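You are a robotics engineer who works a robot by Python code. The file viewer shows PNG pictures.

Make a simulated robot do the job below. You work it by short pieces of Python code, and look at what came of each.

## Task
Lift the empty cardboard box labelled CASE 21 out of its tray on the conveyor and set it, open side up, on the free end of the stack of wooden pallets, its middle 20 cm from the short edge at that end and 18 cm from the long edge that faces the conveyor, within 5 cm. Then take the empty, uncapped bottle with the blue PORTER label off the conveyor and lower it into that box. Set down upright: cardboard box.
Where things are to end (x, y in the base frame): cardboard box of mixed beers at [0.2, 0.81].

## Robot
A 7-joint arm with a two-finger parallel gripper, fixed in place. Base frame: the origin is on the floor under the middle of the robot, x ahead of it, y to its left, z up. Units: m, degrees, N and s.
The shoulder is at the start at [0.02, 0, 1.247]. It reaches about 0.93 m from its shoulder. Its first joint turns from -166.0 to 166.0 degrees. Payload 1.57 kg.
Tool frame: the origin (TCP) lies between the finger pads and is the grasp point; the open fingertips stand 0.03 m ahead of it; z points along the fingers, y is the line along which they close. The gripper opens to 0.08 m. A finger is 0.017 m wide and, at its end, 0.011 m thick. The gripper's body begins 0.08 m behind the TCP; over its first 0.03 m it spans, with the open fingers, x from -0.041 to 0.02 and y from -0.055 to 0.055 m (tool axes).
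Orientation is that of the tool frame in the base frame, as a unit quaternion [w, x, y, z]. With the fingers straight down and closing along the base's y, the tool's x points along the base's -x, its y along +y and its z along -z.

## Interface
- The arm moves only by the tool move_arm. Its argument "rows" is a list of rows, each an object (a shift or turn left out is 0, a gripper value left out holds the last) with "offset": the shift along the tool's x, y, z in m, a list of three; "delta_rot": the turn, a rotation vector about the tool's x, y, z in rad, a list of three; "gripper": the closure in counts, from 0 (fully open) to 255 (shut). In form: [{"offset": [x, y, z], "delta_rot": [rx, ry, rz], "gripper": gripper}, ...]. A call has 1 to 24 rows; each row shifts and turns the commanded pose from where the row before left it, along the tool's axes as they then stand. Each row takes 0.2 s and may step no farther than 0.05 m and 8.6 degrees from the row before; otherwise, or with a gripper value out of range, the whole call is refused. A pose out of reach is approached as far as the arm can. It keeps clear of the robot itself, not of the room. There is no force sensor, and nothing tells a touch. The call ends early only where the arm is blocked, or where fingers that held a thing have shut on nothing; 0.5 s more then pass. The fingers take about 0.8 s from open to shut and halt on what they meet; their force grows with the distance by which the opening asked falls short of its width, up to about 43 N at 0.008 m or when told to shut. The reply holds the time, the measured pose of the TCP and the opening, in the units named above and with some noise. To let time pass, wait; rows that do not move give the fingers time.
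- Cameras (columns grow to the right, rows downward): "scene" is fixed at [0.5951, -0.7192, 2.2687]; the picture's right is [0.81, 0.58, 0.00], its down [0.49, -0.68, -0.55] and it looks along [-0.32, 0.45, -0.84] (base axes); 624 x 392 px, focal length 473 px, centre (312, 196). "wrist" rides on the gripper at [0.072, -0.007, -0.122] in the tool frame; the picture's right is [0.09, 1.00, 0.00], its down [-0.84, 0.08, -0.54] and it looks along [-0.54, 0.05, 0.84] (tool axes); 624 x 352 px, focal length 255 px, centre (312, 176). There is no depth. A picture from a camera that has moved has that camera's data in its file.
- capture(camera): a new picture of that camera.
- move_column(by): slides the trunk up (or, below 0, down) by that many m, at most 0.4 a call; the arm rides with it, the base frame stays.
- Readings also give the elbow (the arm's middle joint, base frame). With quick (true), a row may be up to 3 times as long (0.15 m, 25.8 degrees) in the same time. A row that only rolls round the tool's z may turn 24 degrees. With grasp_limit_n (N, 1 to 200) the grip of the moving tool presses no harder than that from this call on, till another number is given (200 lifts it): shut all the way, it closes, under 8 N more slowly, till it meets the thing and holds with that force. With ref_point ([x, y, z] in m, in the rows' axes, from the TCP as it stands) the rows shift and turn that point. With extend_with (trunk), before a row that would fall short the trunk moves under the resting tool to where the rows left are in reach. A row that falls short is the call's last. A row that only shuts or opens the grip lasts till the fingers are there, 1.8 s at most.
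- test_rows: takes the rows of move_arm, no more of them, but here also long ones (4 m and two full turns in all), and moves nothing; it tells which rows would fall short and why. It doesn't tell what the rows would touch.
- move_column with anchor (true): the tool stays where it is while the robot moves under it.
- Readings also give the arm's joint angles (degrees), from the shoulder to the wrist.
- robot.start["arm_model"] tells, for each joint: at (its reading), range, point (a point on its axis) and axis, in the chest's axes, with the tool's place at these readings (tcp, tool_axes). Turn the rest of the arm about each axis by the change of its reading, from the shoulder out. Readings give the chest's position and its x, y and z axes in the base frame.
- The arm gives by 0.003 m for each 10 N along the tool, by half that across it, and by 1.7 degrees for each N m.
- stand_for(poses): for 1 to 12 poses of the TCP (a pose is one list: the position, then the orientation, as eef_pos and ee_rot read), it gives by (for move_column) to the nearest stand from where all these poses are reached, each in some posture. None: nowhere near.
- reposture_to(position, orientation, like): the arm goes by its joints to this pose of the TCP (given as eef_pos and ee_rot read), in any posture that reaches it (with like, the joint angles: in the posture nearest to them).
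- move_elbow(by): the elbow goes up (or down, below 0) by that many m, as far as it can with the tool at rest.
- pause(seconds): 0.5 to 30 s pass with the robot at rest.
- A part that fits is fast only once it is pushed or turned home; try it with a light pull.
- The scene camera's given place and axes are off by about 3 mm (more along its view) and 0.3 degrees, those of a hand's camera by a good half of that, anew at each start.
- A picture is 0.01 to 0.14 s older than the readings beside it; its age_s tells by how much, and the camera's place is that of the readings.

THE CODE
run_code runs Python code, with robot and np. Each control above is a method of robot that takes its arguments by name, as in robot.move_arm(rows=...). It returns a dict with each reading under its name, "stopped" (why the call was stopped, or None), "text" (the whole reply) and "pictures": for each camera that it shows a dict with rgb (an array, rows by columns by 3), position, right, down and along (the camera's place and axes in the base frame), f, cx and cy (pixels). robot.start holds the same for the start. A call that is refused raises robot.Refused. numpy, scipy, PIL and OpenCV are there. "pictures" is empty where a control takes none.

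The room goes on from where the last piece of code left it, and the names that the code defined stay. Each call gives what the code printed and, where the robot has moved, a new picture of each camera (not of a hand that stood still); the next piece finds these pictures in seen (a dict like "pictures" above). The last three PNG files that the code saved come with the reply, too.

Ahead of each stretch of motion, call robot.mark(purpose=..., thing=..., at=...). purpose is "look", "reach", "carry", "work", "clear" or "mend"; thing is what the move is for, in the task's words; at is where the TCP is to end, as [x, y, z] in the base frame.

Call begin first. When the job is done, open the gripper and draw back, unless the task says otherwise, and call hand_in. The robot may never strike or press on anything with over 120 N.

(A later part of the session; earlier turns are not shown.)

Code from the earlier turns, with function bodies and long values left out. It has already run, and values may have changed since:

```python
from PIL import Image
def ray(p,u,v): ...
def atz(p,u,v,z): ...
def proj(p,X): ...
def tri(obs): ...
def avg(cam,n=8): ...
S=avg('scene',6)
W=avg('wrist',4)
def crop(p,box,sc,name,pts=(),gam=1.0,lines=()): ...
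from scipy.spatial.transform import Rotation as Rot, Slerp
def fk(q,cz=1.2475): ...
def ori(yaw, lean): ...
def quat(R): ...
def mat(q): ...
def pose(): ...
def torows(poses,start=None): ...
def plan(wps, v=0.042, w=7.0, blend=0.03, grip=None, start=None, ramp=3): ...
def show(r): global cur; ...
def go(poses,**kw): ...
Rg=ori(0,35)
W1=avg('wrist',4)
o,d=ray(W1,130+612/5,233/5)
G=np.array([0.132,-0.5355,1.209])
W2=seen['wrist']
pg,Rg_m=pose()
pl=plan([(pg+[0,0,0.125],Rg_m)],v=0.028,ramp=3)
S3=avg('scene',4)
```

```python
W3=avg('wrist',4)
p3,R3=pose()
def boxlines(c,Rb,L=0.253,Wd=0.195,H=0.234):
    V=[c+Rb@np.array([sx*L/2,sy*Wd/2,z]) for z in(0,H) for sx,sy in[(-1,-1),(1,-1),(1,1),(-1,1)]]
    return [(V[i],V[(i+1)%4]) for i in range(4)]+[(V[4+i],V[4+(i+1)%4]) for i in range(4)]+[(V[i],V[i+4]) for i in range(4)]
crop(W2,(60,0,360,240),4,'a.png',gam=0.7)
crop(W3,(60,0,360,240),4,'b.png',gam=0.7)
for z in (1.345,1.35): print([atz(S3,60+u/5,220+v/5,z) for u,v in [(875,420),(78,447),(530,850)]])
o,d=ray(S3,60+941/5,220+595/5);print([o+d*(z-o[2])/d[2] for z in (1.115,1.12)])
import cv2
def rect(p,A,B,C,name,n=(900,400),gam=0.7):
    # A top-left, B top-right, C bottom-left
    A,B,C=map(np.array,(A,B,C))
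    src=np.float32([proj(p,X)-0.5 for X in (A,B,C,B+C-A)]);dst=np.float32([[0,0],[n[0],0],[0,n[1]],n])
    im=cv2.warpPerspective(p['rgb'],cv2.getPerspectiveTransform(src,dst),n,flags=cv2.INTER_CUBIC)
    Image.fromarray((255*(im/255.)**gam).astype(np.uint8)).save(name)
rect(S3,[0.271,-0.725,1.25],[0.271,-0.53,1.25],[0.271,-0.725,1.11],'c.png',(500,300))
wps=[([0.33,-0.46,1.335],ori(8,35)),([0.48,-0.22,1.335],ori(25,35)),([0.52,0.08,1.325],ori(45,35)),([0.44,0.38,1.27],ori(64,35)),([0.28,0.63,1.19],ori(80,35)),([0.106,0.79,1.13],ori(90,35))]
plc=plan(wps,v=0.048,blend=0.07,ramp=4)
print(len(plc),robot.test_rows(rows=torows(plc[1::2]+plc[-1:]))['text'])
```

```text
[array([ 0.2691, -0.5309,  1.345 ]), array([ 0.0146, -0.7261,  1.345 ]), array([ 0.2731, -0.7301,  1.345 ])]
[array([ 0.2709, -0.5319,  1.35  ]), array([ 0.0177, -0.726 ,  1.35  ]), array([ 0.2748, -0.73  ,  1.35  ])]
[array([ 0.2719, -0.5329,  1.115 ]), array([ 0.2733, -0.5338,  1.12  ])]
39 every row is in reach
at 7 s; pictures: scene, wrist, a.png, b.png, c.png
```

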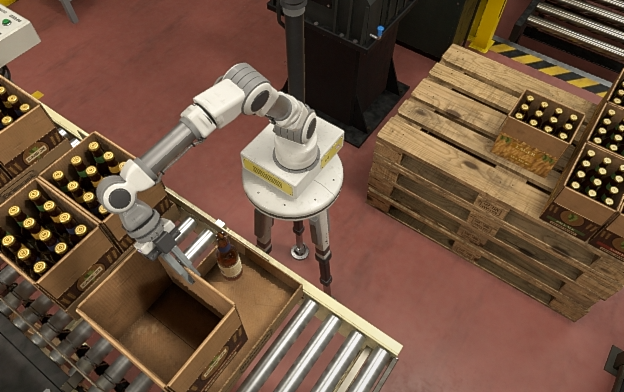

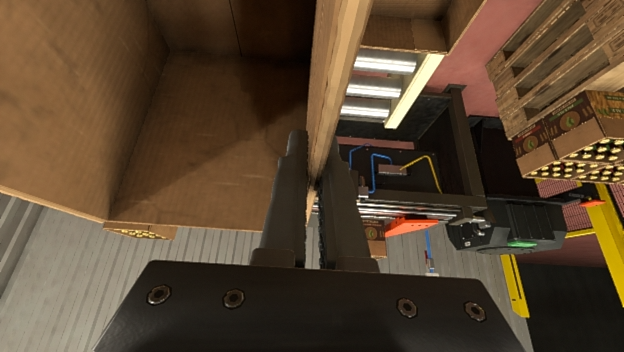

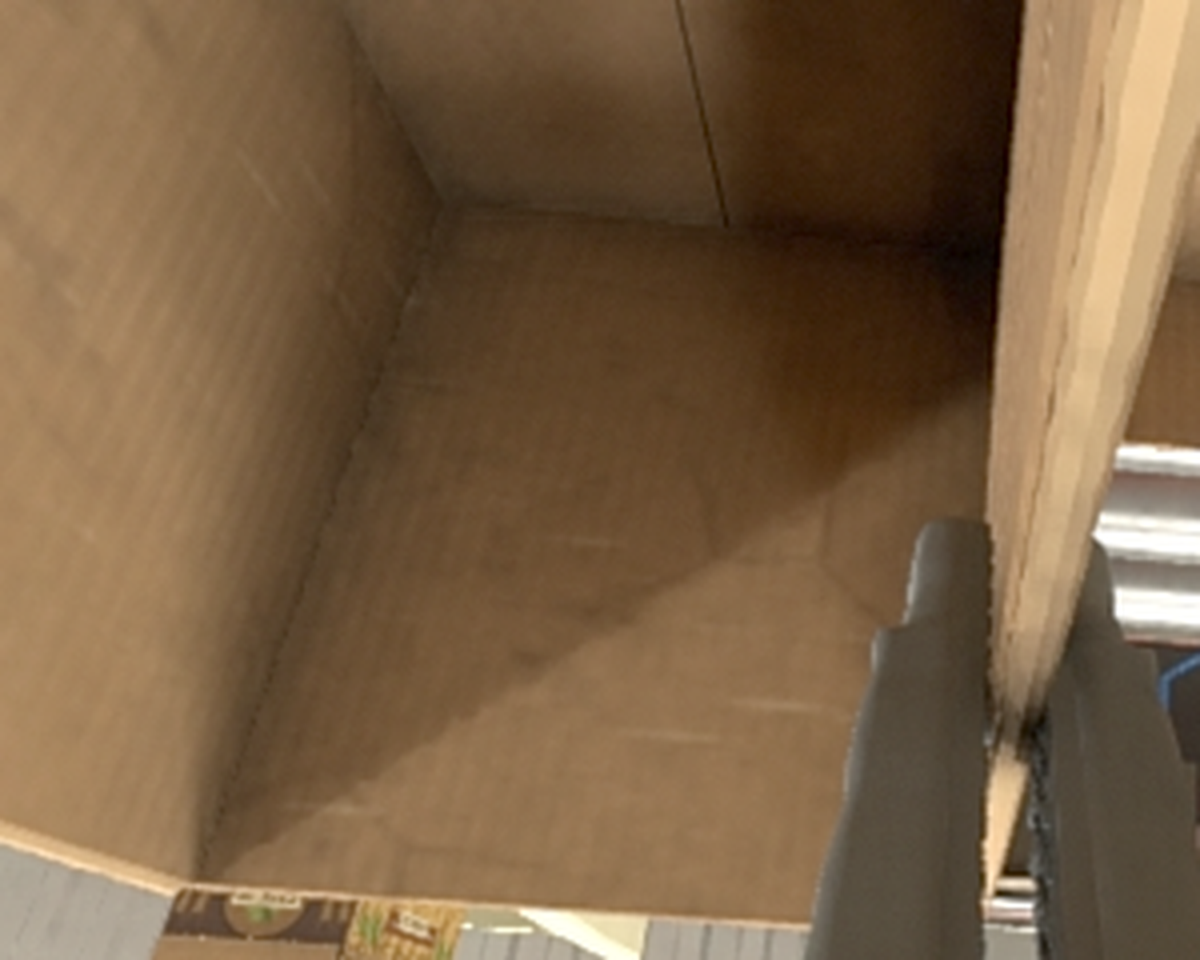

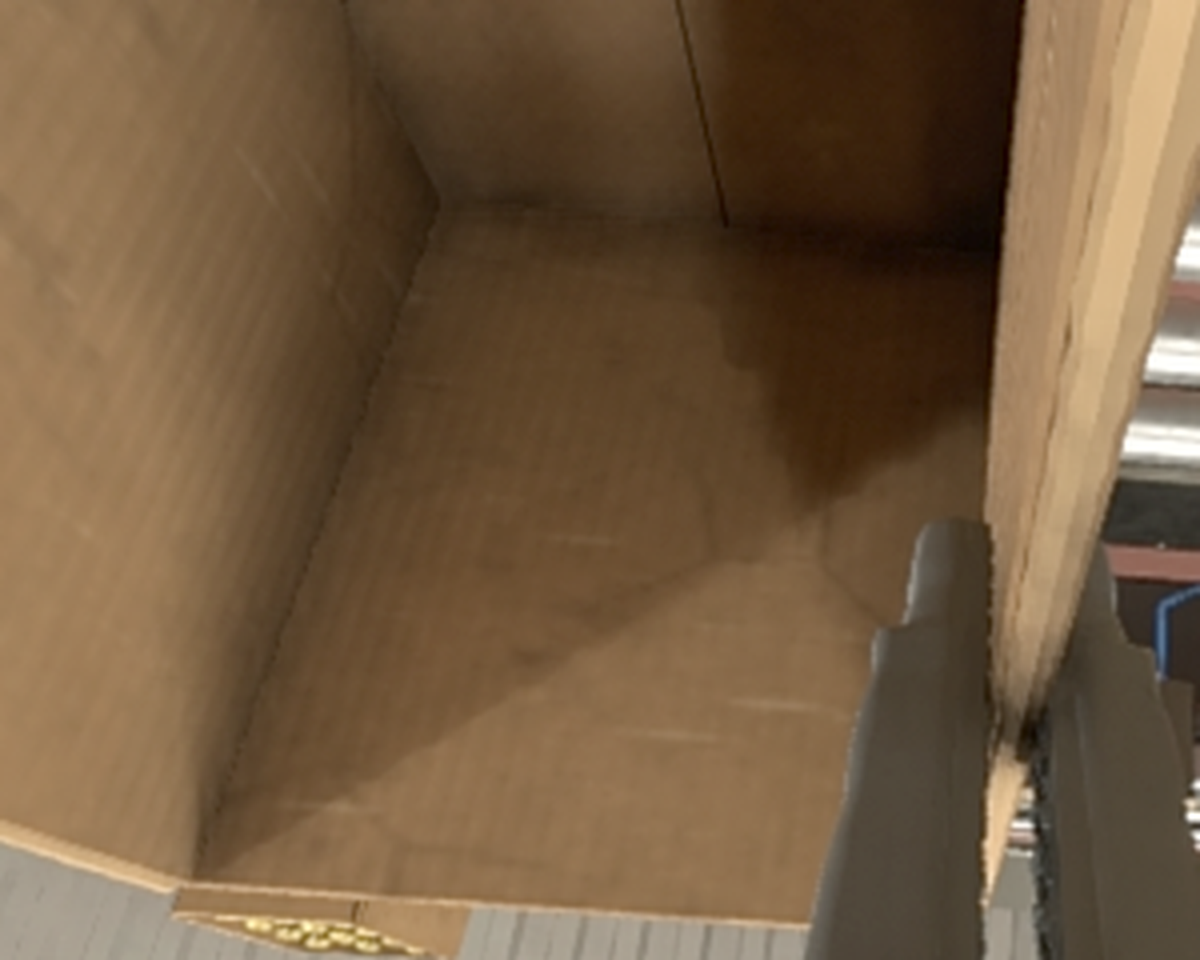

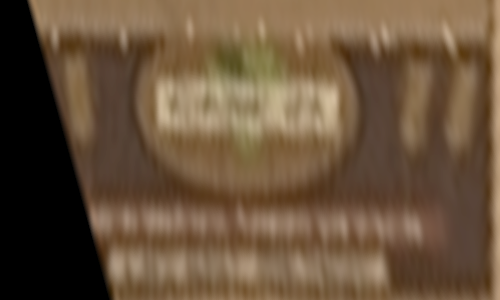

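```python
robot.mark(purpose='carry',thing='empty cardboard box labelled CASE 21',at=[0.106,0.794,0.805])
plA=plan([([0.33,-0.46,1.335],ori(8,34.7)),([0.48,-0.22,1.335],ori(25,34.7)),([0.51,0.02,1.33],ori(41,34.7)),([0.495,0.19,1.305],ori(52,34.7))],v=0.048,blend=0.07,ramp=3)
print(len(plA))
r=go(plA)
S4=robot.capture(camera='scene')['pictures']['scene']
if not r['stopped'] and r['width']>0.003:
    plB=plan([([0.44,0.38,1.265],ori(64,34.7)),([0.28,0.63,1.19],ori(80,34.7)),([0.106,0.792,1.13],ori(90,34.7))],v=0.048,blend=0.07,ramp=3)
    print(len(plB));r=go(plB)
crop(S4,(300,100,600,340),4,'a.png',gam=0.8)
```

```text
22
time: 12.3
eef_pos: [0.4926, 0.1925, 1.3039]
ee_rot: [0.269, -0.421, 0.857, 0.126]
width: 0.0056
joint angles: [6.9, 7.8, 22.0, 107.3, 27.3, 40.2, -55.3]
elbow: [0.1017, 0.0031, 1.5997]
joints allow a turn about the tool's z of: [230.0, -120.0]
trunk travel left (down, up): [-0.427, 0.053]
chest position: [0.0015, 0.0005, 1.2475]
chest axes: [[1.0, 0.0, -0.0002], [0.0, 1.0, 0.0], [0.0002, 0.0, 1.0]]
err [-0.0024  0.0025 -0.0011] [-0.4836 -0.3884  0.1365]
19
time: 16.6
eef_pos: [0.1055, 0.7915, 1.1326]
ee_rot: [0.211, -0.674, 0.675, 0.211]
width: 0.0056
joint angles: [-77.8, 62.5, 13.3, 45.1, -10.1, 38.7, -3.8]
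elbow: [0.0811, 0.3271, 1.3804]
joints allow a turn about the tool's z of: [200.0, -180.0]
trunk travel left (down, up): [-0.427, 0.053]
chest position: [0.0014, 0.0007, 1.2475]
chest axes: [[1.0, 0.0, -0.0001], [0.0, 1.0, -0.0002], [0.0001, 0.0002, 1.0]]
err [-0.0005 -0.0005  0.0026] [ 0.0419  0.0242 -0.0774]
at 17 s; pictures: scene, wrist, a.png
```

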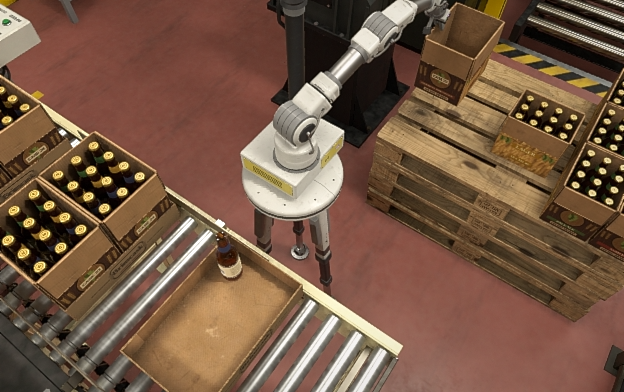

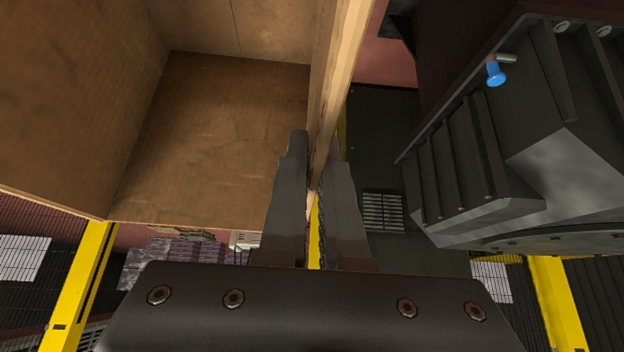

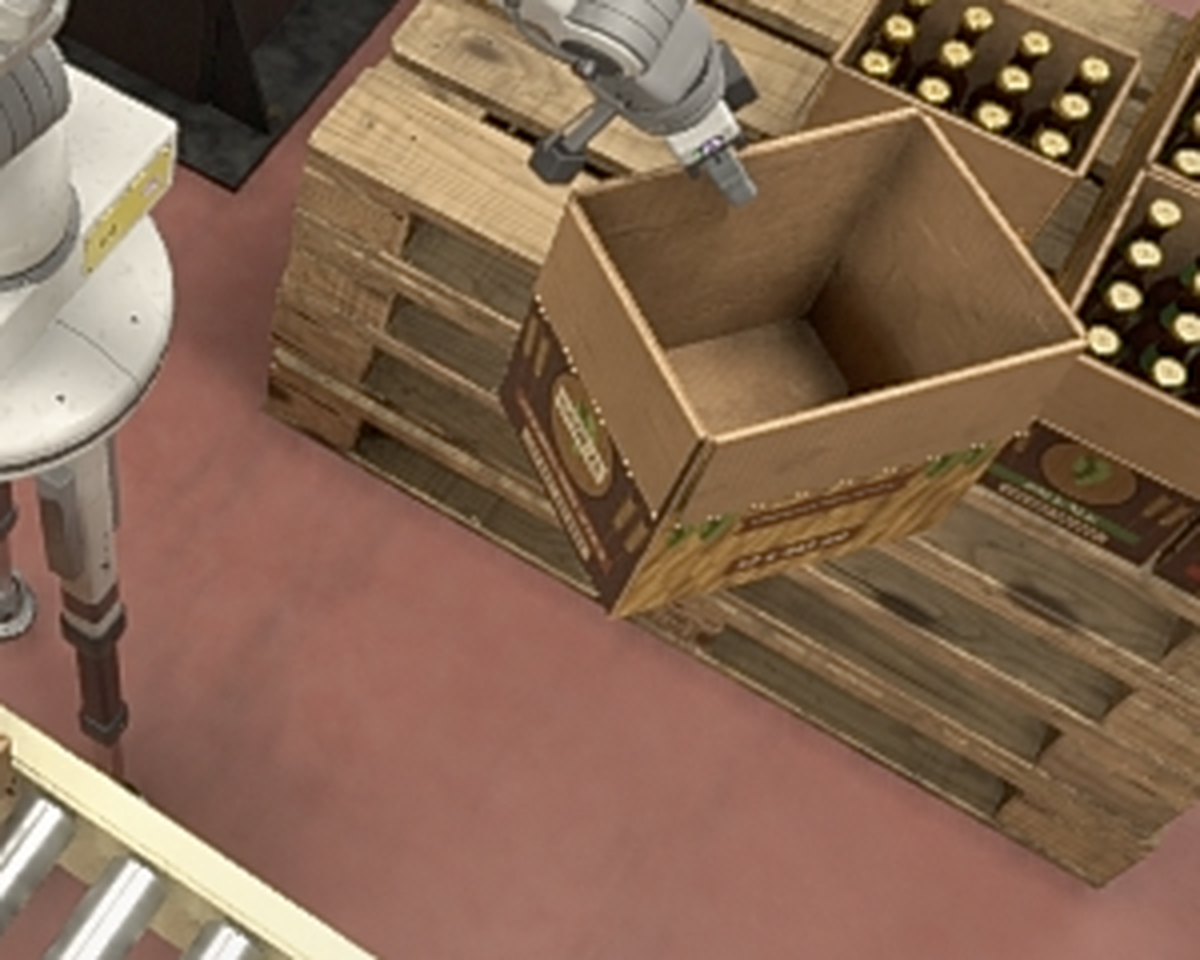

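```python
S5=seen['scene'];W5=seen['wrist']
X,e=tri([(S5,380.5,29),(W5,496,79)]);print('knob',X,e)
if X[0]<-0.05:
    r=robot.move_column(by=-0.27);show(r)
    S6=avg('scene',6);W6=avg('wrist',3)
    p,R=pose()
    cb_t=R3.T@(np.array([0.1455,-0.630,1.115])-p3);Rb_t=R3.T@Rot.from_euler('z',-0.3,degrees=True).as_matrix()
    c=p+R@cb_t;print(c,np.degrees(Rot.from_matrix(R@Rb_t).as_euler('xyz')))
    crop(S6,(360,30,520,170),7,'a.png',gam=0.8,lines=boxlines(c,R@Rb_t),pts=[[0,0.63,0.576],[0,0.63,0.59]])
```

```text
knob [-0.2324  1.      0.8337] [array([ 0., -0.]), array([ 0. , -0.1])]
time: 20.7
eef_pos: [0.1046, 0.7909, 0.8646]
ee_rot: [0.211, -0.674, 0.675, 0.211]
width: 0.0056
joint angles: [-77.6, 62.6, 13.9, 45.0, -10.8, 38.8, -3.4]
elbow: [0.086, 0.3304, 1.113]
trunk travel left (down, up): [-0.157, 0.323]
chest position: [-0.0004, 0.0005, 0.9763]
chest axes: [[1.0, 0.0, -0.0001], [0.0, 1.0, -0.0002], [0.0001, 0.0002, 1.0]]
[0.2011 0.808  0.6468] [-0.2215 -0.301  90.0265]
at 21 s; pictures: scene, wrist, a.png
```

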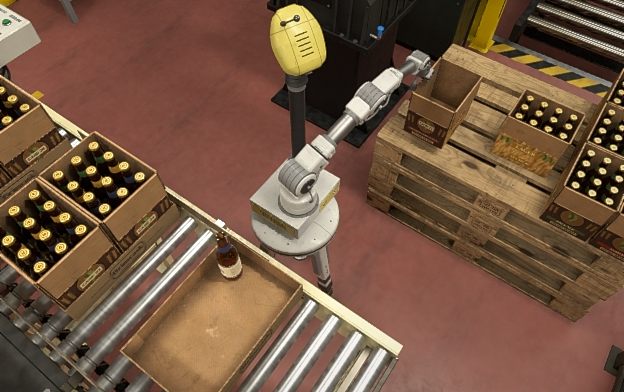

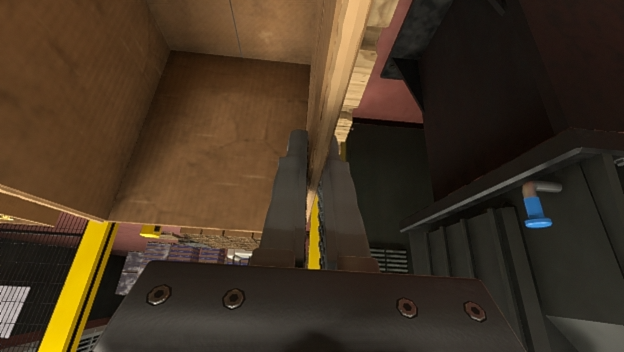

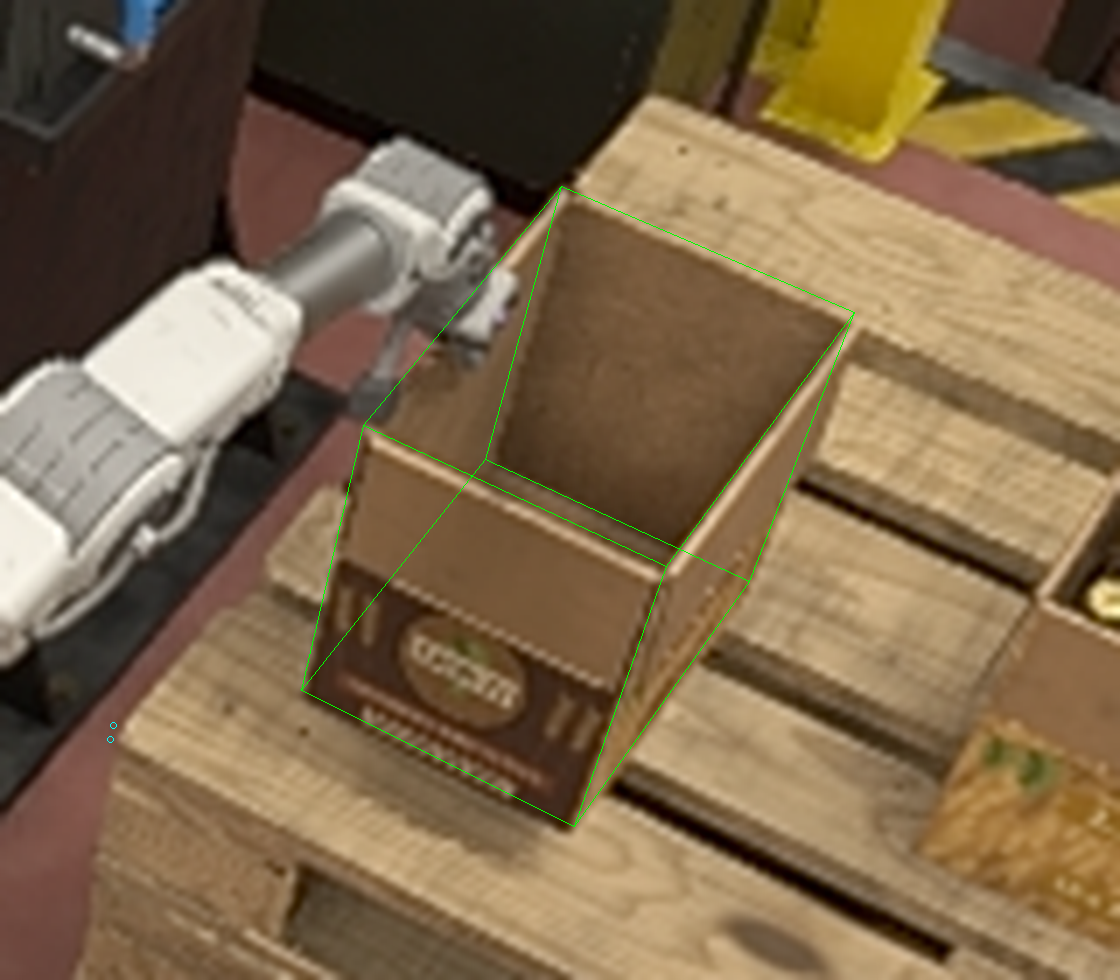

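```python
crop(W6,(320,0,420,150),8,'a.png',gam=0.8,pts=[[0.0,y,0.576] for y in (0.775,0.8165,0.9165,0.9575,1.1025,1.1435,1.2435,1.285,1.43)])
crop(S,(365,35,475,145),10,'b.png',gam=0.8,pts=[[0.0,y,0.576] for y in (0.63,0.775,0.8165,0.9165,0.9575,1.1025,1.1435,1.2435,1.285,1.43)])
```

```text
at 21 s; pictures: a.png, b.png
```

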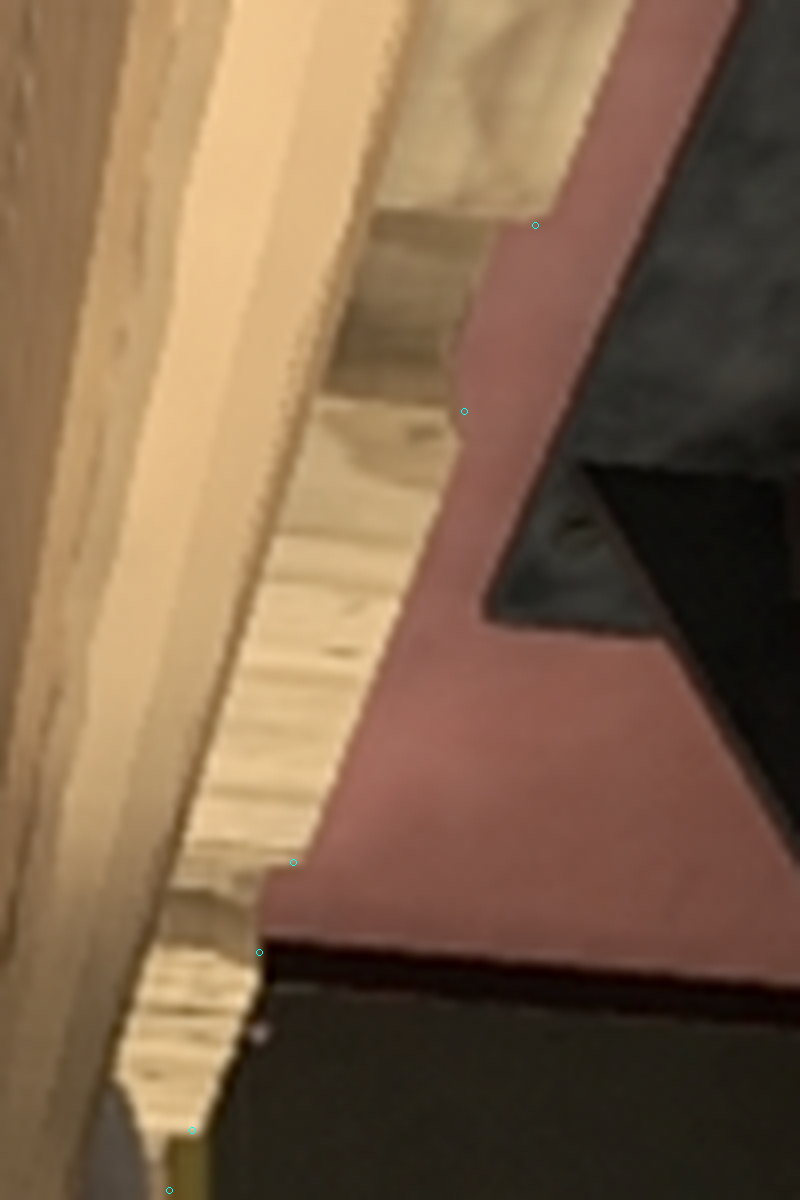

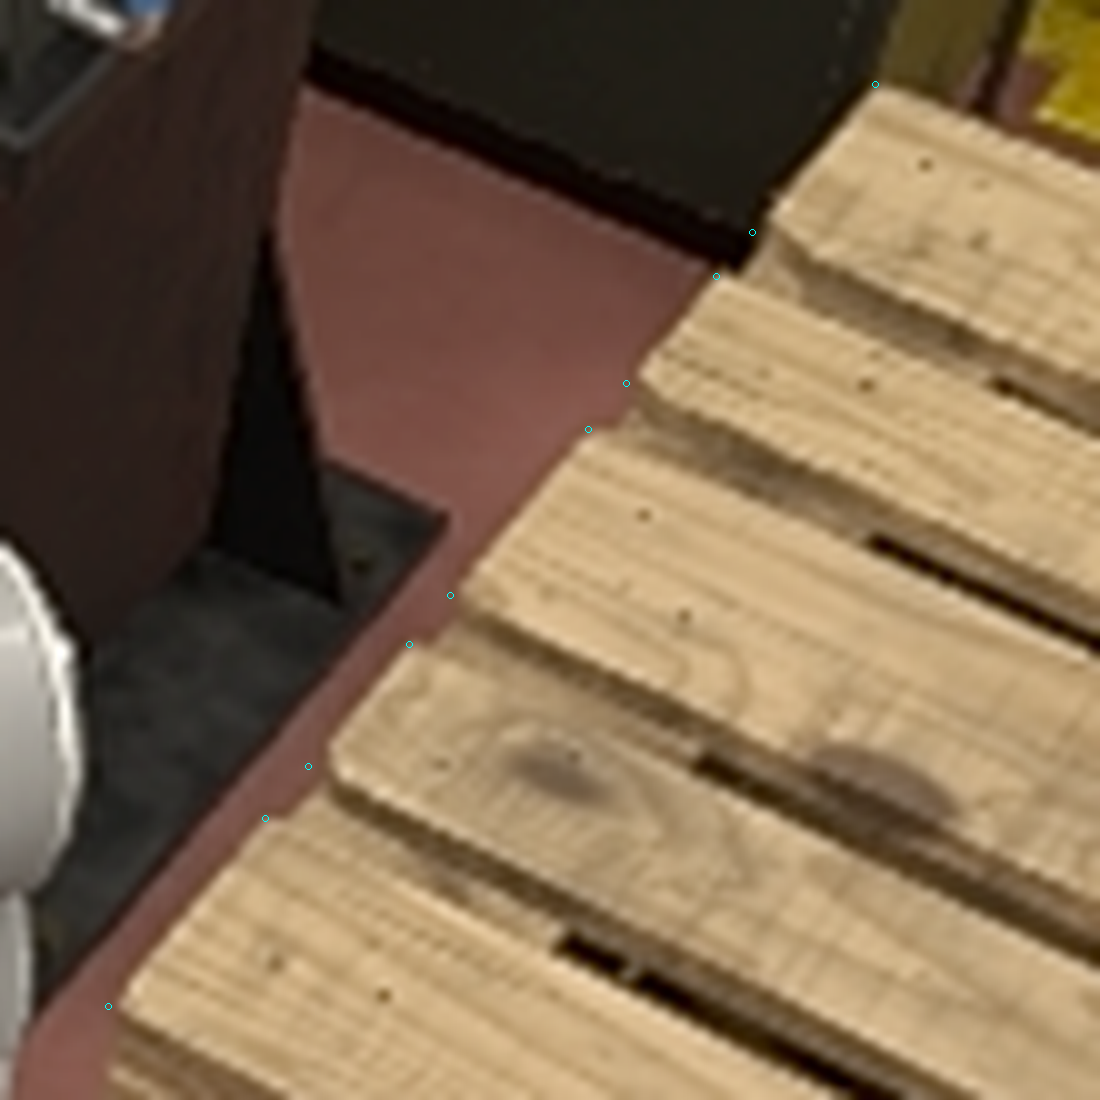

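```python
p,R=pose()
pl=plan([([0.1045,0.792,0.7965],R)],v=0.014,ramp=3)
print(len(pl),robot.test_rows(rows=torows(pl))['text'])
r=go(pl)
S7=avg('scene',6);W7=avg('wrist',3)
p,R=pose();c=p+R@cb_t;print(c)
crop(S7,(360,30,520,170),7,'a.png',gam=0.8)
crop(W7,(60,0,400,240),4,'b.png',gam=0.7,pts=[[0.0,y,0.576] for y in (0.9165,0.9575,1.1025,1.1435,1.2435)])
crop(W6,(60,0,400,240),4,'c.png',gam=0.7,pts=[[0.0,y,0.576] for y in (0.9165,0.9575,1.1025,1.1435,1.2435)])
```

```text
8 every row is in reach
time: 22.4
eef_pos: [0.1045, 0.7933, 0.7996]
ee_rot: [0.212, -0.675, 0.676, 0.207]
width: 0.0056
joint angles: [-77.9, 67.6, 13.0, 45.7, -11.4, 33.3, -3.1]
elbow: [0.087, 0.342, 1.0809]
joints allow a turn about the tool's z of: [200.0, -190.0]
trunk travel left (down, up): [-0.157, 0.323]
chest position: [-0.0004, 0.0001, 0.9764]
chest axes: [[1.0, 0.0, 0.0], [0.0, 1.0, 0.0003], [0.0, -0.0003, 1.0]]
err [0.     0.0013 0.0031] [-0.2806 -0.3864 -0.1208]
[0.2025 0.8091 0.5823]
at 22 s; pictures: scene, wrist, a.png, b.png, c.png
```

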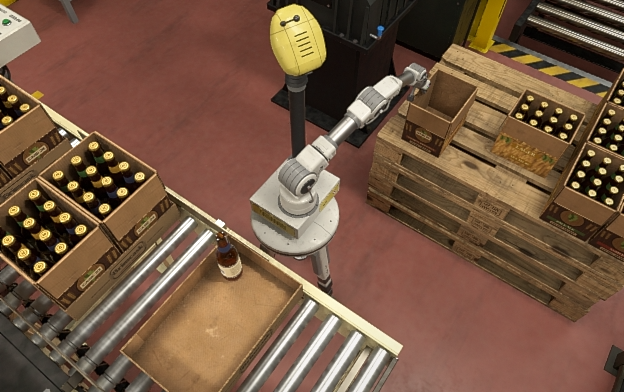

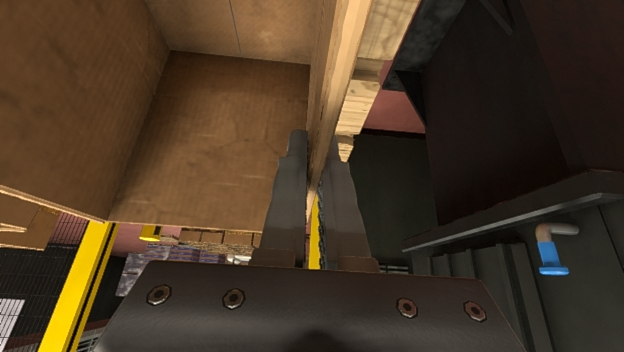

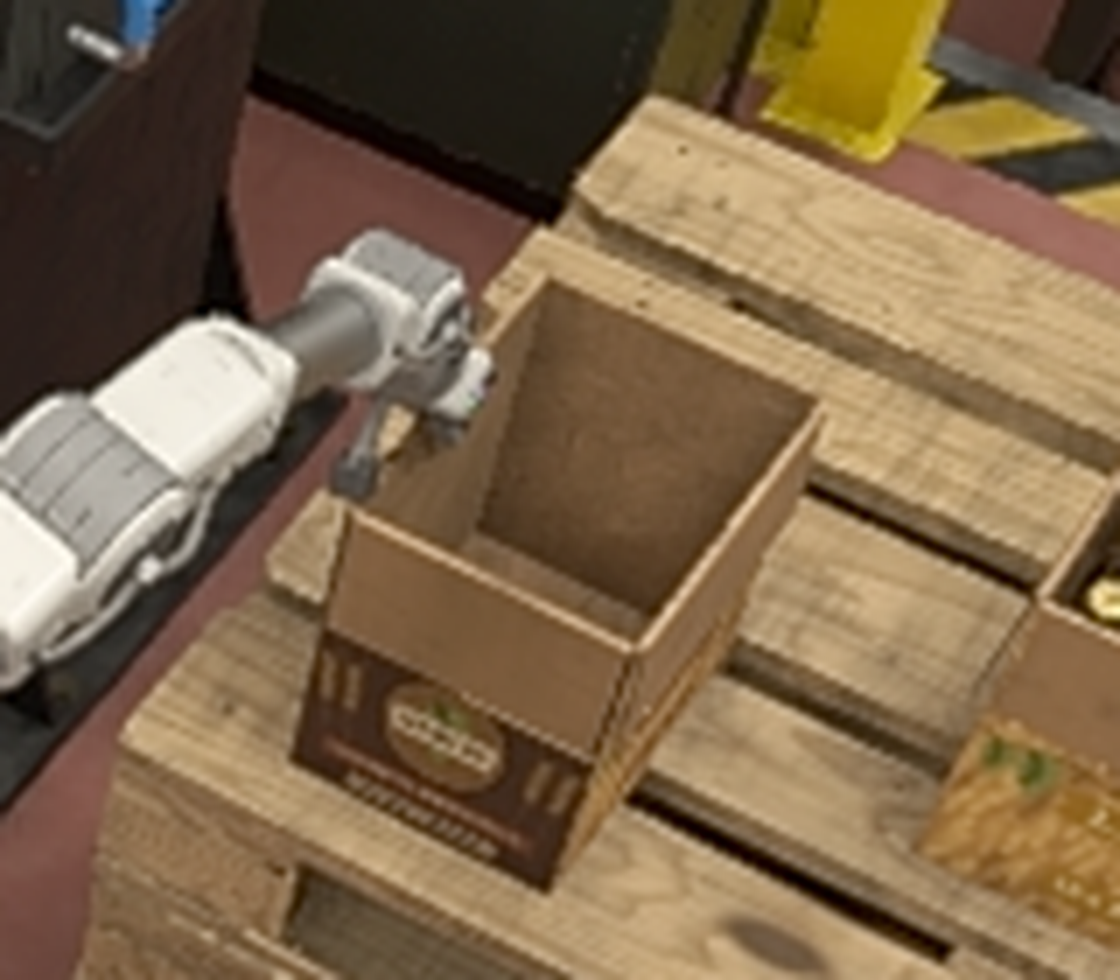

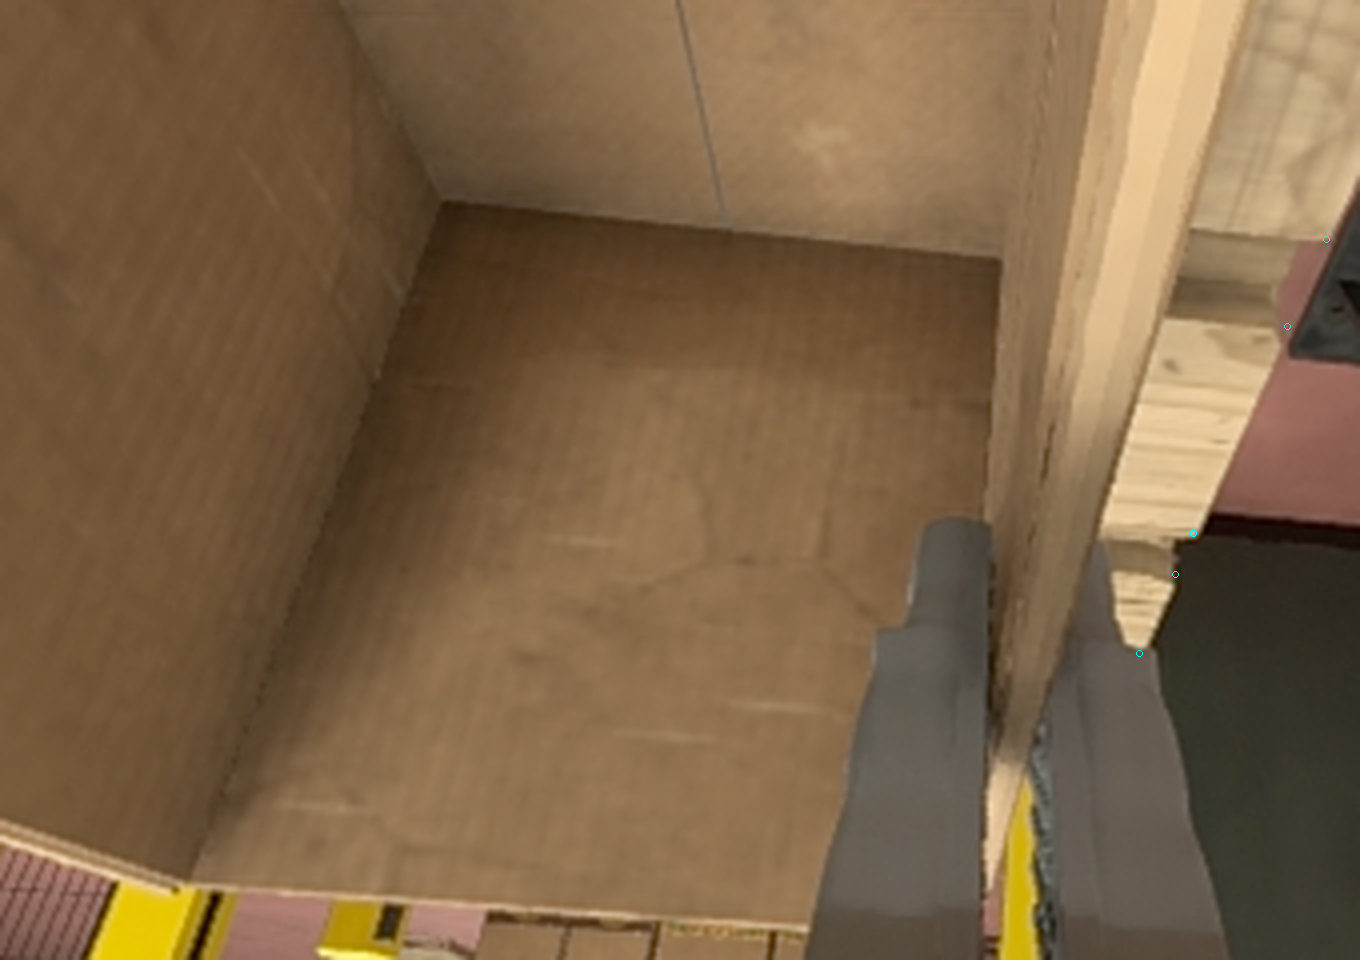

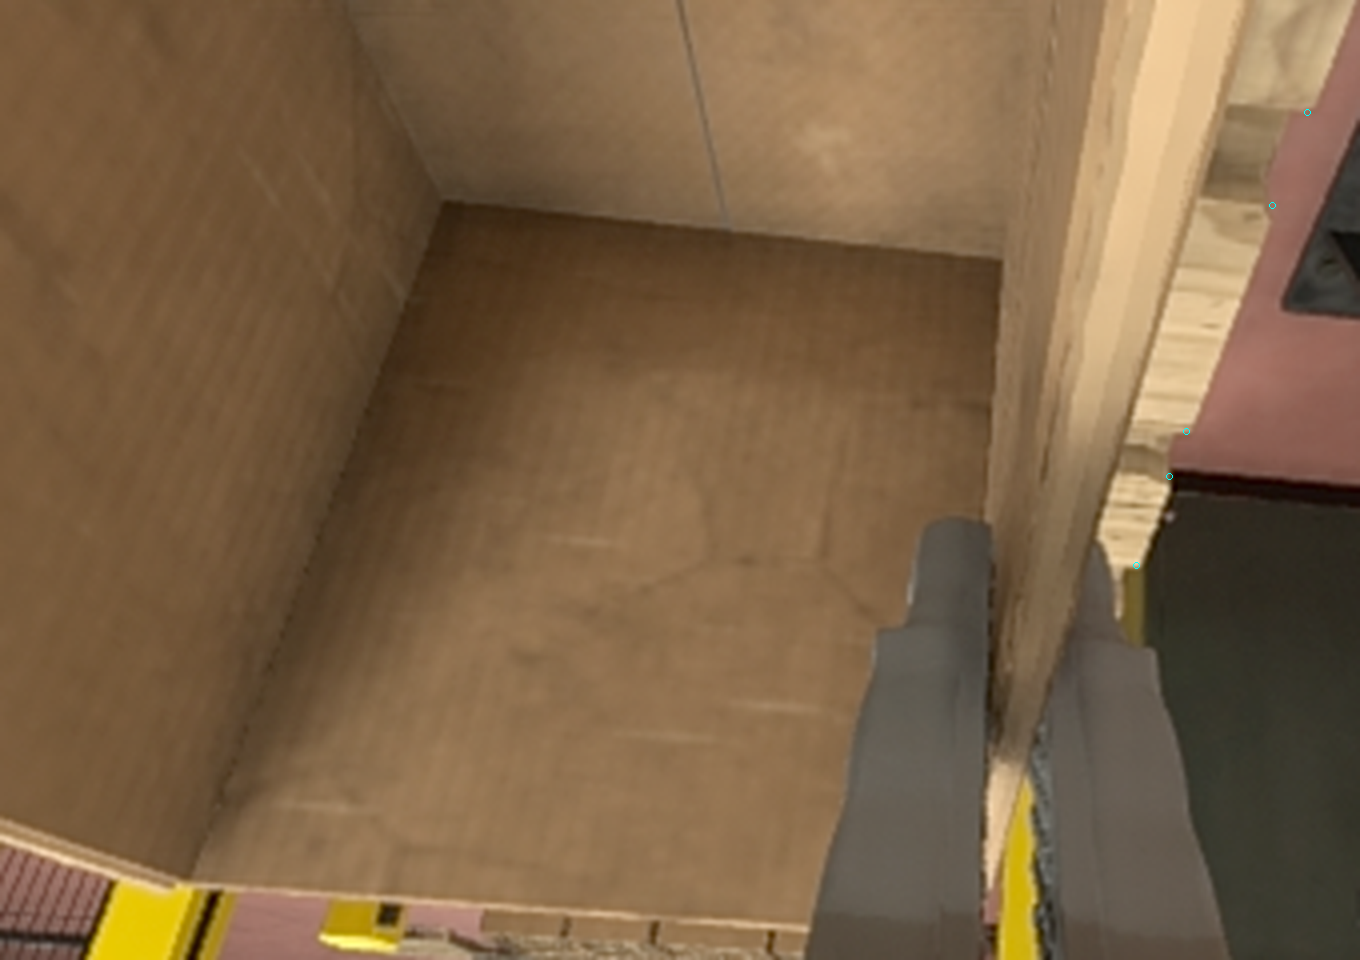

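```python
B=np.array([0.0729,-0.3867,1.2082])
def prof(p,u,v,B=B):
    o,d=ray(p,u,v);t=(B[:2]-o[:2])@d[:2]/(d[:2]@d[:2]);X=o+t*d
    return round(float(np.linalg.norm(X[:2]-B[:2])),4),round(float(X[2]),4)
print([prof(W1,440+u/7,v/7) for u,v in [(330,180),(400,315),(450,385),(470,470),(490,560)]])
print([prof(W1,440+u/7,v/7) for u,v in [(722,0),(765,170),(770,230),(810,330),(855,440)]])
p,R=pose()
robot.mark(purpose='clear',thing='empty cardboard box labelled CASE 21',at=(p+[0,0,0.135]).tolist())
r=robot.move_arm(rows=[{'gripper':70}]);show(r)
if r['width']>0.04:
    r=robot.move_column(by=0.135);show(r)
```

```text
[(0.0182, 1.1452), (0.0157, 1.1684), (0.0135, 1.1803), (0.014, 1.192), (0.0146, 1.2037)]
[(0.0158, 1.1503), (0.0138, 1.1731), (0.0126, 1.1801), (0.0124, 1.1933), (0.0123, 1.207)]
time: 23.4
eef_pos: [0.1051, 0.7932, 0.7962]
ee_rot: [-0.212, 0.675, -0.674, -0.213]
width: 0.0583
joint angles: [-77.6, 67.7, 13.4, 46.5, -11.3, 32.1, -3.4]
elbow: [0.0878, 0.3384, 1.0818]
joints allow a turn about the tool's z of: [200.0, -190.0]
trunk travel left (down, up): [-0.157, 0.323]
chest position: [-0.0004, 0.0003, 0.9763]
chest axes: [[1.0, 0.0, 0.0], [0.0, 1.0, 0.0], [0.0, 0.0, 1.0]]
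time: 25.7
eef_pos: [0.1039, 0.7938, 0.9299]
ee_rot: [-0.212, 0.675, -0.674, -0.213]
width: 0.0583
joint angles: [-78.2, 67.8, 12.0, 46.2, -9.3, 32.0, -4.4]
elbow: [0.0833, 0.3421, 1.2154]
trunk travel left (down, up): [-0.292, 0.188]
chest position: [-0.0, -0.0004, 1.1131]
chest axes: [[1.0, 0.0, 0.0], [0.0, 1.0, 0.0], [0.0, 0.0, 1.0]]
at 26 s; pictures: scene, wrist
```

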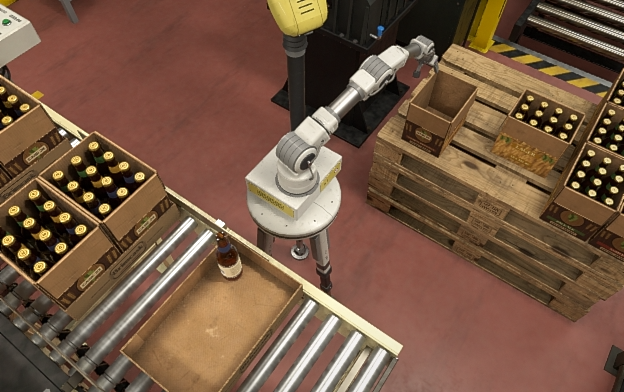

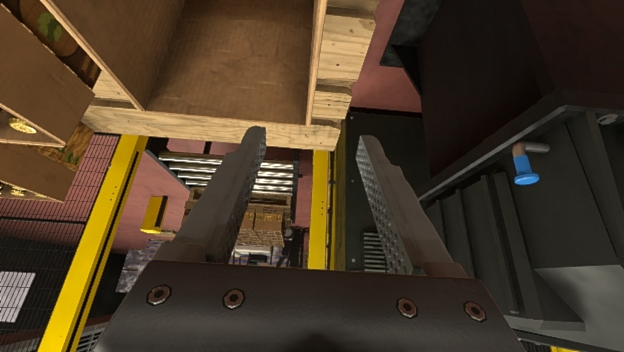

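```python
S8=avg('scene',6);W8=avg('wrist',3)
Rb=Rot.from_euler('z',90,degrees=True).as_matrix();cb=np.array([0.201,0.809,0.579])
crop(S8,(360,30,520,170),7,'a.png',gam=0.8,lines=boxlines(cb,Rb))
crop(W8,(0,0,400,170),3,'b.png',gam=0.8,pts=[cb+[sx*0.0975,0.1265,0.234] for sx in(-1,1)]+[cb+[sx*0.0925,0.1215,0.006] for sx in(-1,1)])
Rq=ori(-82,33);GB=np.array([0.0733,-0.387,1.191]);preB=GB-0.095*Rq[:,2];print(preB)
A_end=([0.445,0.10,1.19],ori(13,33.5))
plA=plan([([0.34,0.42,1.08],ori(52,34)),A_end],v=0.048,blend=0.08,ramp=3)
plB=plan([([0.43,-0.08,1.24],ori(-11,33)),([0.31,-0.25,1.285],ori(-41,33)),([0.15,-0.32,1.29],ori(-69,33)),(preB,Rq)],v=0.046,w=7.5,blend=0.05,ramp=3,start=(np.array(A_end[0]),A_end[1]))
print(len(plA),len(plB))
print(robot.test_rows(rows=torows(plA[1::2]+plB[1::2]+[(GB,Rq),(GB+[0,0,0.12],Rq)]))['text'])
```

```text
[ 0.0661 -0.3358  1.2707]
20 17
every row is in reach
at 26 s; pictures: scene, wrist, a.png, b.png
```

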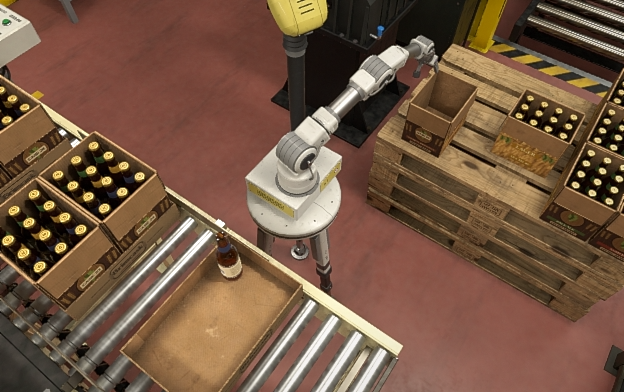

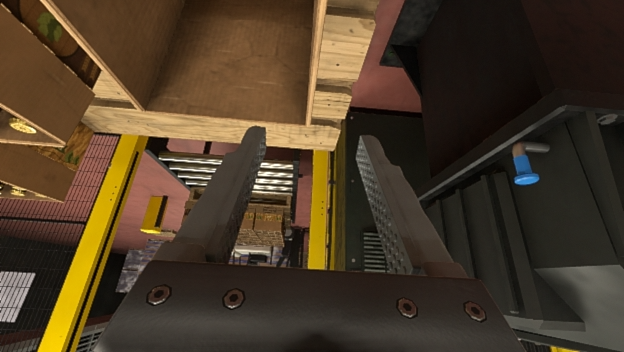

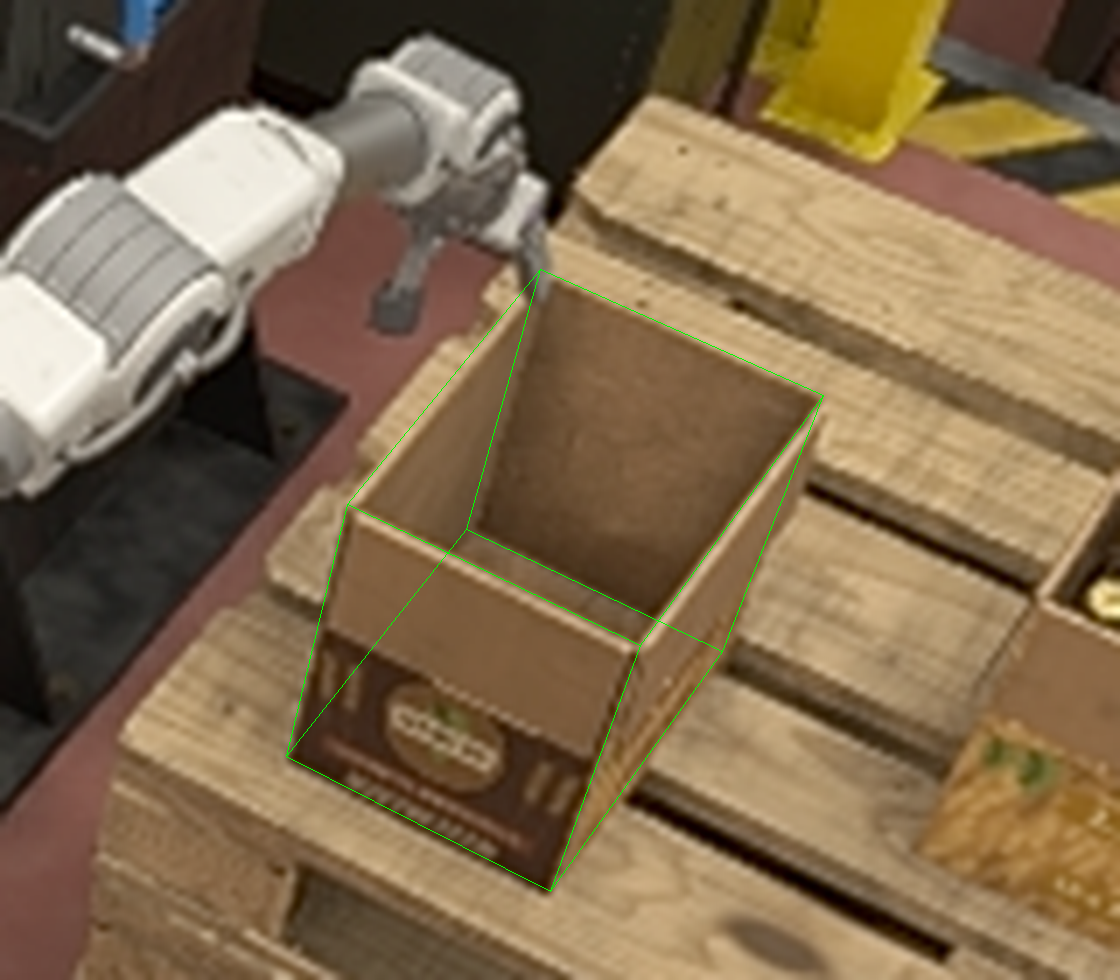

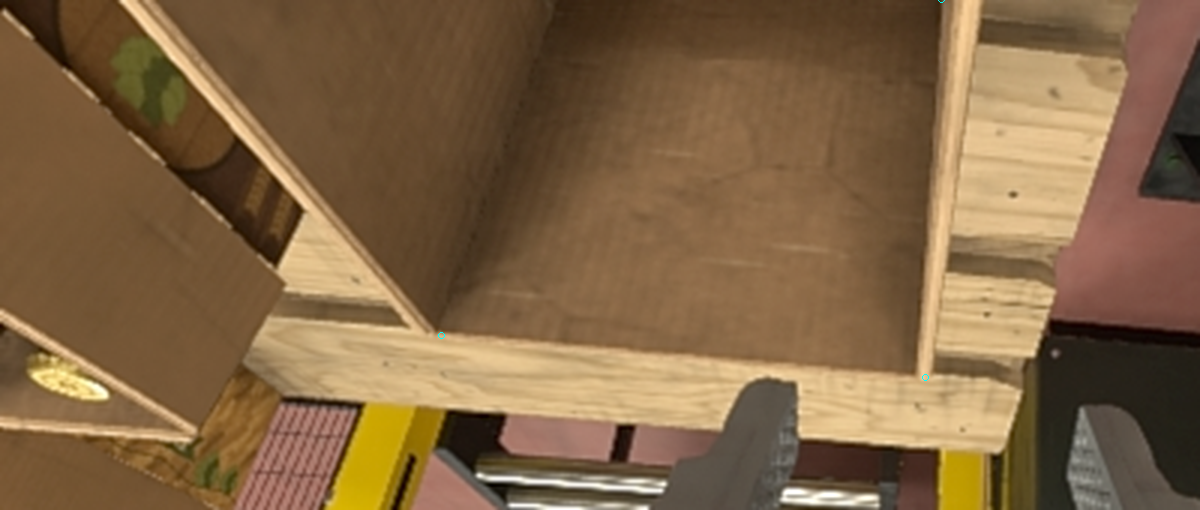

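```python
robot.mark(purpose='reach',thing='empty, uncapped bottle with the blue PORTER label',at=GB.tolist())
r=go(plA)
if not r['stopped']:
    r=robot.move_arm(rows=torows(plB,start=(np.array(A_end[0]),A_end[1])));show(r)
    p,R=pose();print(p-preB,np.degrees(Rot.from_matrix(R@Rq.T).as_rotvec()))
    W9=avg('wrist',4)
    crop(W9,(230,0,410,160),6,'a.png',gam=0.8,pts=[B,B-[0,0,0.03],B-[0,0,0.06]])
```

```text
time: 30.1
eef_pos: [0.4457, 0.1011, 1.193]
ee_rot: [0.287, -0.11, 0.951, 0.033]
width: 0.0583
joint angles: [-33.7, -8.4, -18.2, 119.4, -6.1, 35.2, 5.6]
elbow: [0.0059, -0.0194, 1.4754]
joints allow a turn about the tool's z of: [170.0, -230.0]
trunk travel left (down, up): [-0.292, 0.188]
chest position: [-0.0, -0.0004, 1.1131]
chest axes: [[1.0, 0.0, -0.0001], [0.0, 1.0, 0.0], [0.0001, 0.0, 1.0]]
err [0.0007 0.0011 0.003 ] [-0.0019 -0.0865  0.1895]
time: 34.0
eef_pos: [0.0668, -0.3371, 1.272]
ee_rot: [0.214, 0.629, 0.724, -0.187]
width: 0.0583
joint angles: [18.4, -36.8, -34.2, 119.6, -39.6, 65.1, 38.4]
elbow: [-0.1683, 0.0439, 1.4174]
joints allow a turn about the tool's z of: [40.0, -240.0]
trunk travel left (down, up): [-0.292, 0.188]
chest position: [-0.0001, -0.0005, 1.1128]
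chest axes: [[1.0, 0.0, 0.0001], [0.0, 1.0, 0.0001], [-0.0001, -0.0001, 1.0]]
[ 0.0007 -0.0013  0.0013] [-0.0235  0.0871  0.0063]
at 34 s; pictures: scene, wrist, a.png
```

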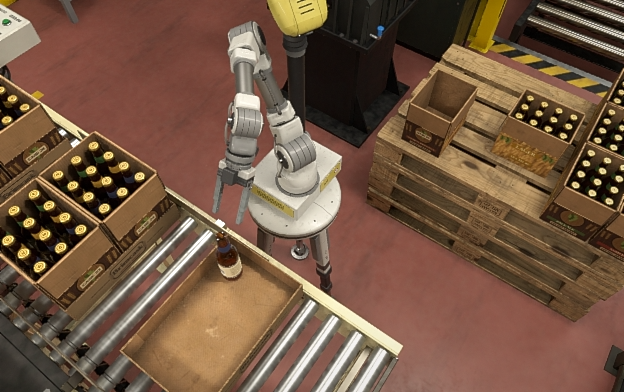

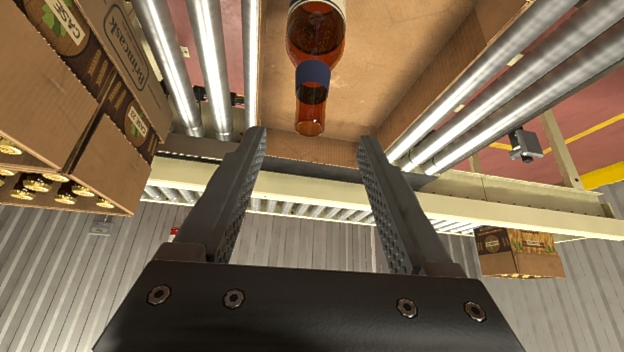

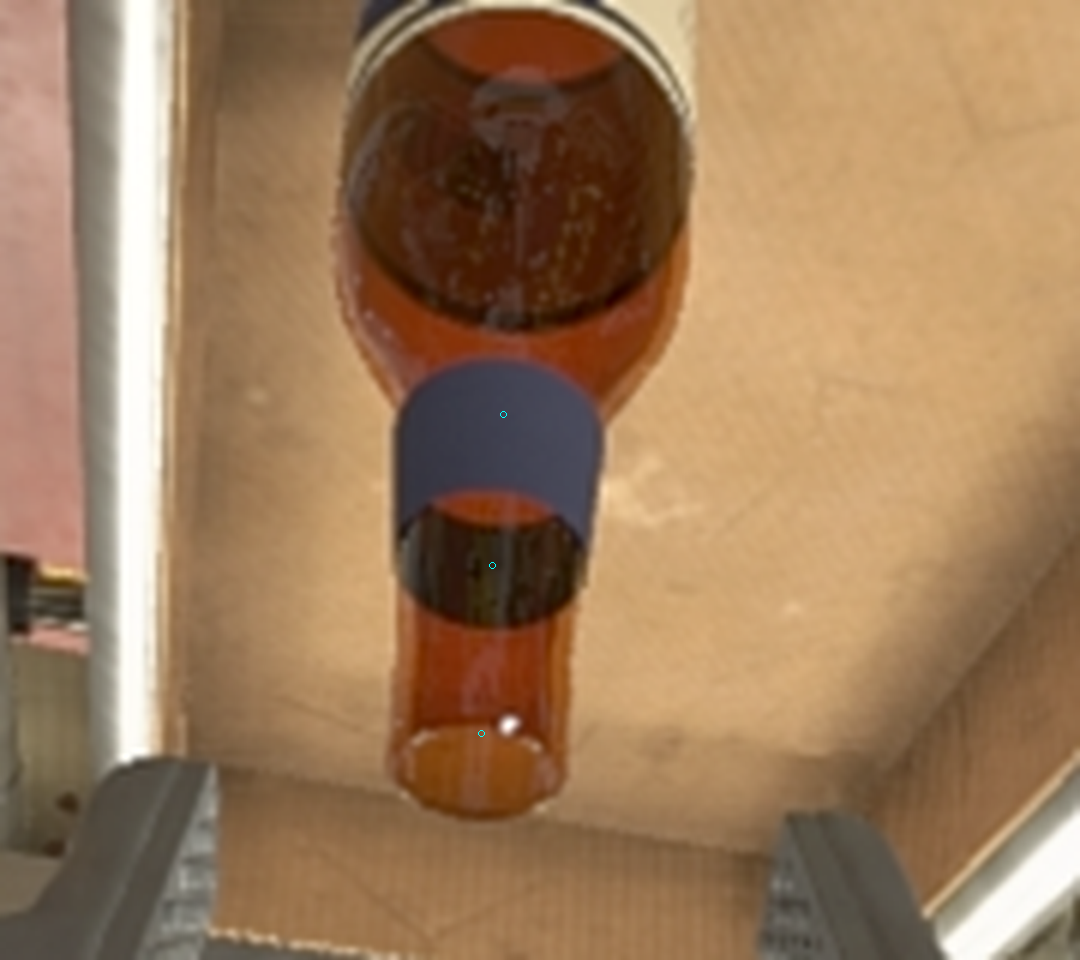

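```python
obs=[(S,195+305/12,215+250/12),(W1,440+693/7,525/7),(W9,230+478/6,770/6)]
print(tri(obs),tri(obs[1:]),tri([obs[0],obs[2]]))
print([prof(W9,230+u/6,v/6) for u,v in [(388,765),(568,775),(398,620),(576,620),(395,440),(603,440)]])
S9=avg('scene',3)
crop(S9,(200,0,360,230),4,'a.png',gam=0.6)
crop(S6,(200,0,360,230),4,'b.png',gam=0.6)
Sx=dict(S6);Sx['position']=S6['position']+[0,0,0.1365]
print(tri([(S9,294,52),(Sx,296,88)]))
print(robot.test_rows(rows=torows([(GB,Rq),(GB+[0,0,0.11],Rq)]))['text'])
```

```text
(array([ 0.0729, -0.3885,  1.2109]), [array([-0.6, -0.2]), array([-2.3,  2.8]), array([ 0. , -2.2])]) (array([ 0.0719, -0.3893,  1.2114]), [array([-1.9,  2.2]), array([-1.4, -1.3])]) (array([ 0.0741, -0.3887,  1.2122]), [array([-0.4, -0.1]), array([ 1.2, -0.4])])
[(0.0125, 1.2151), (0.0122, 1.2146), (0.0131, 1.1903), (0.0125, 1.1879), (0.0162, 1.1566), (0.0155, 1.1533)]
(array([-0.0612,  0.1173,  1.3819]), [array([ 0.3, -0. ]), array([-0.3,  0. ])])
every row is in reach
at 34 s; pictures: scene, wrist, a.png, b.png
```

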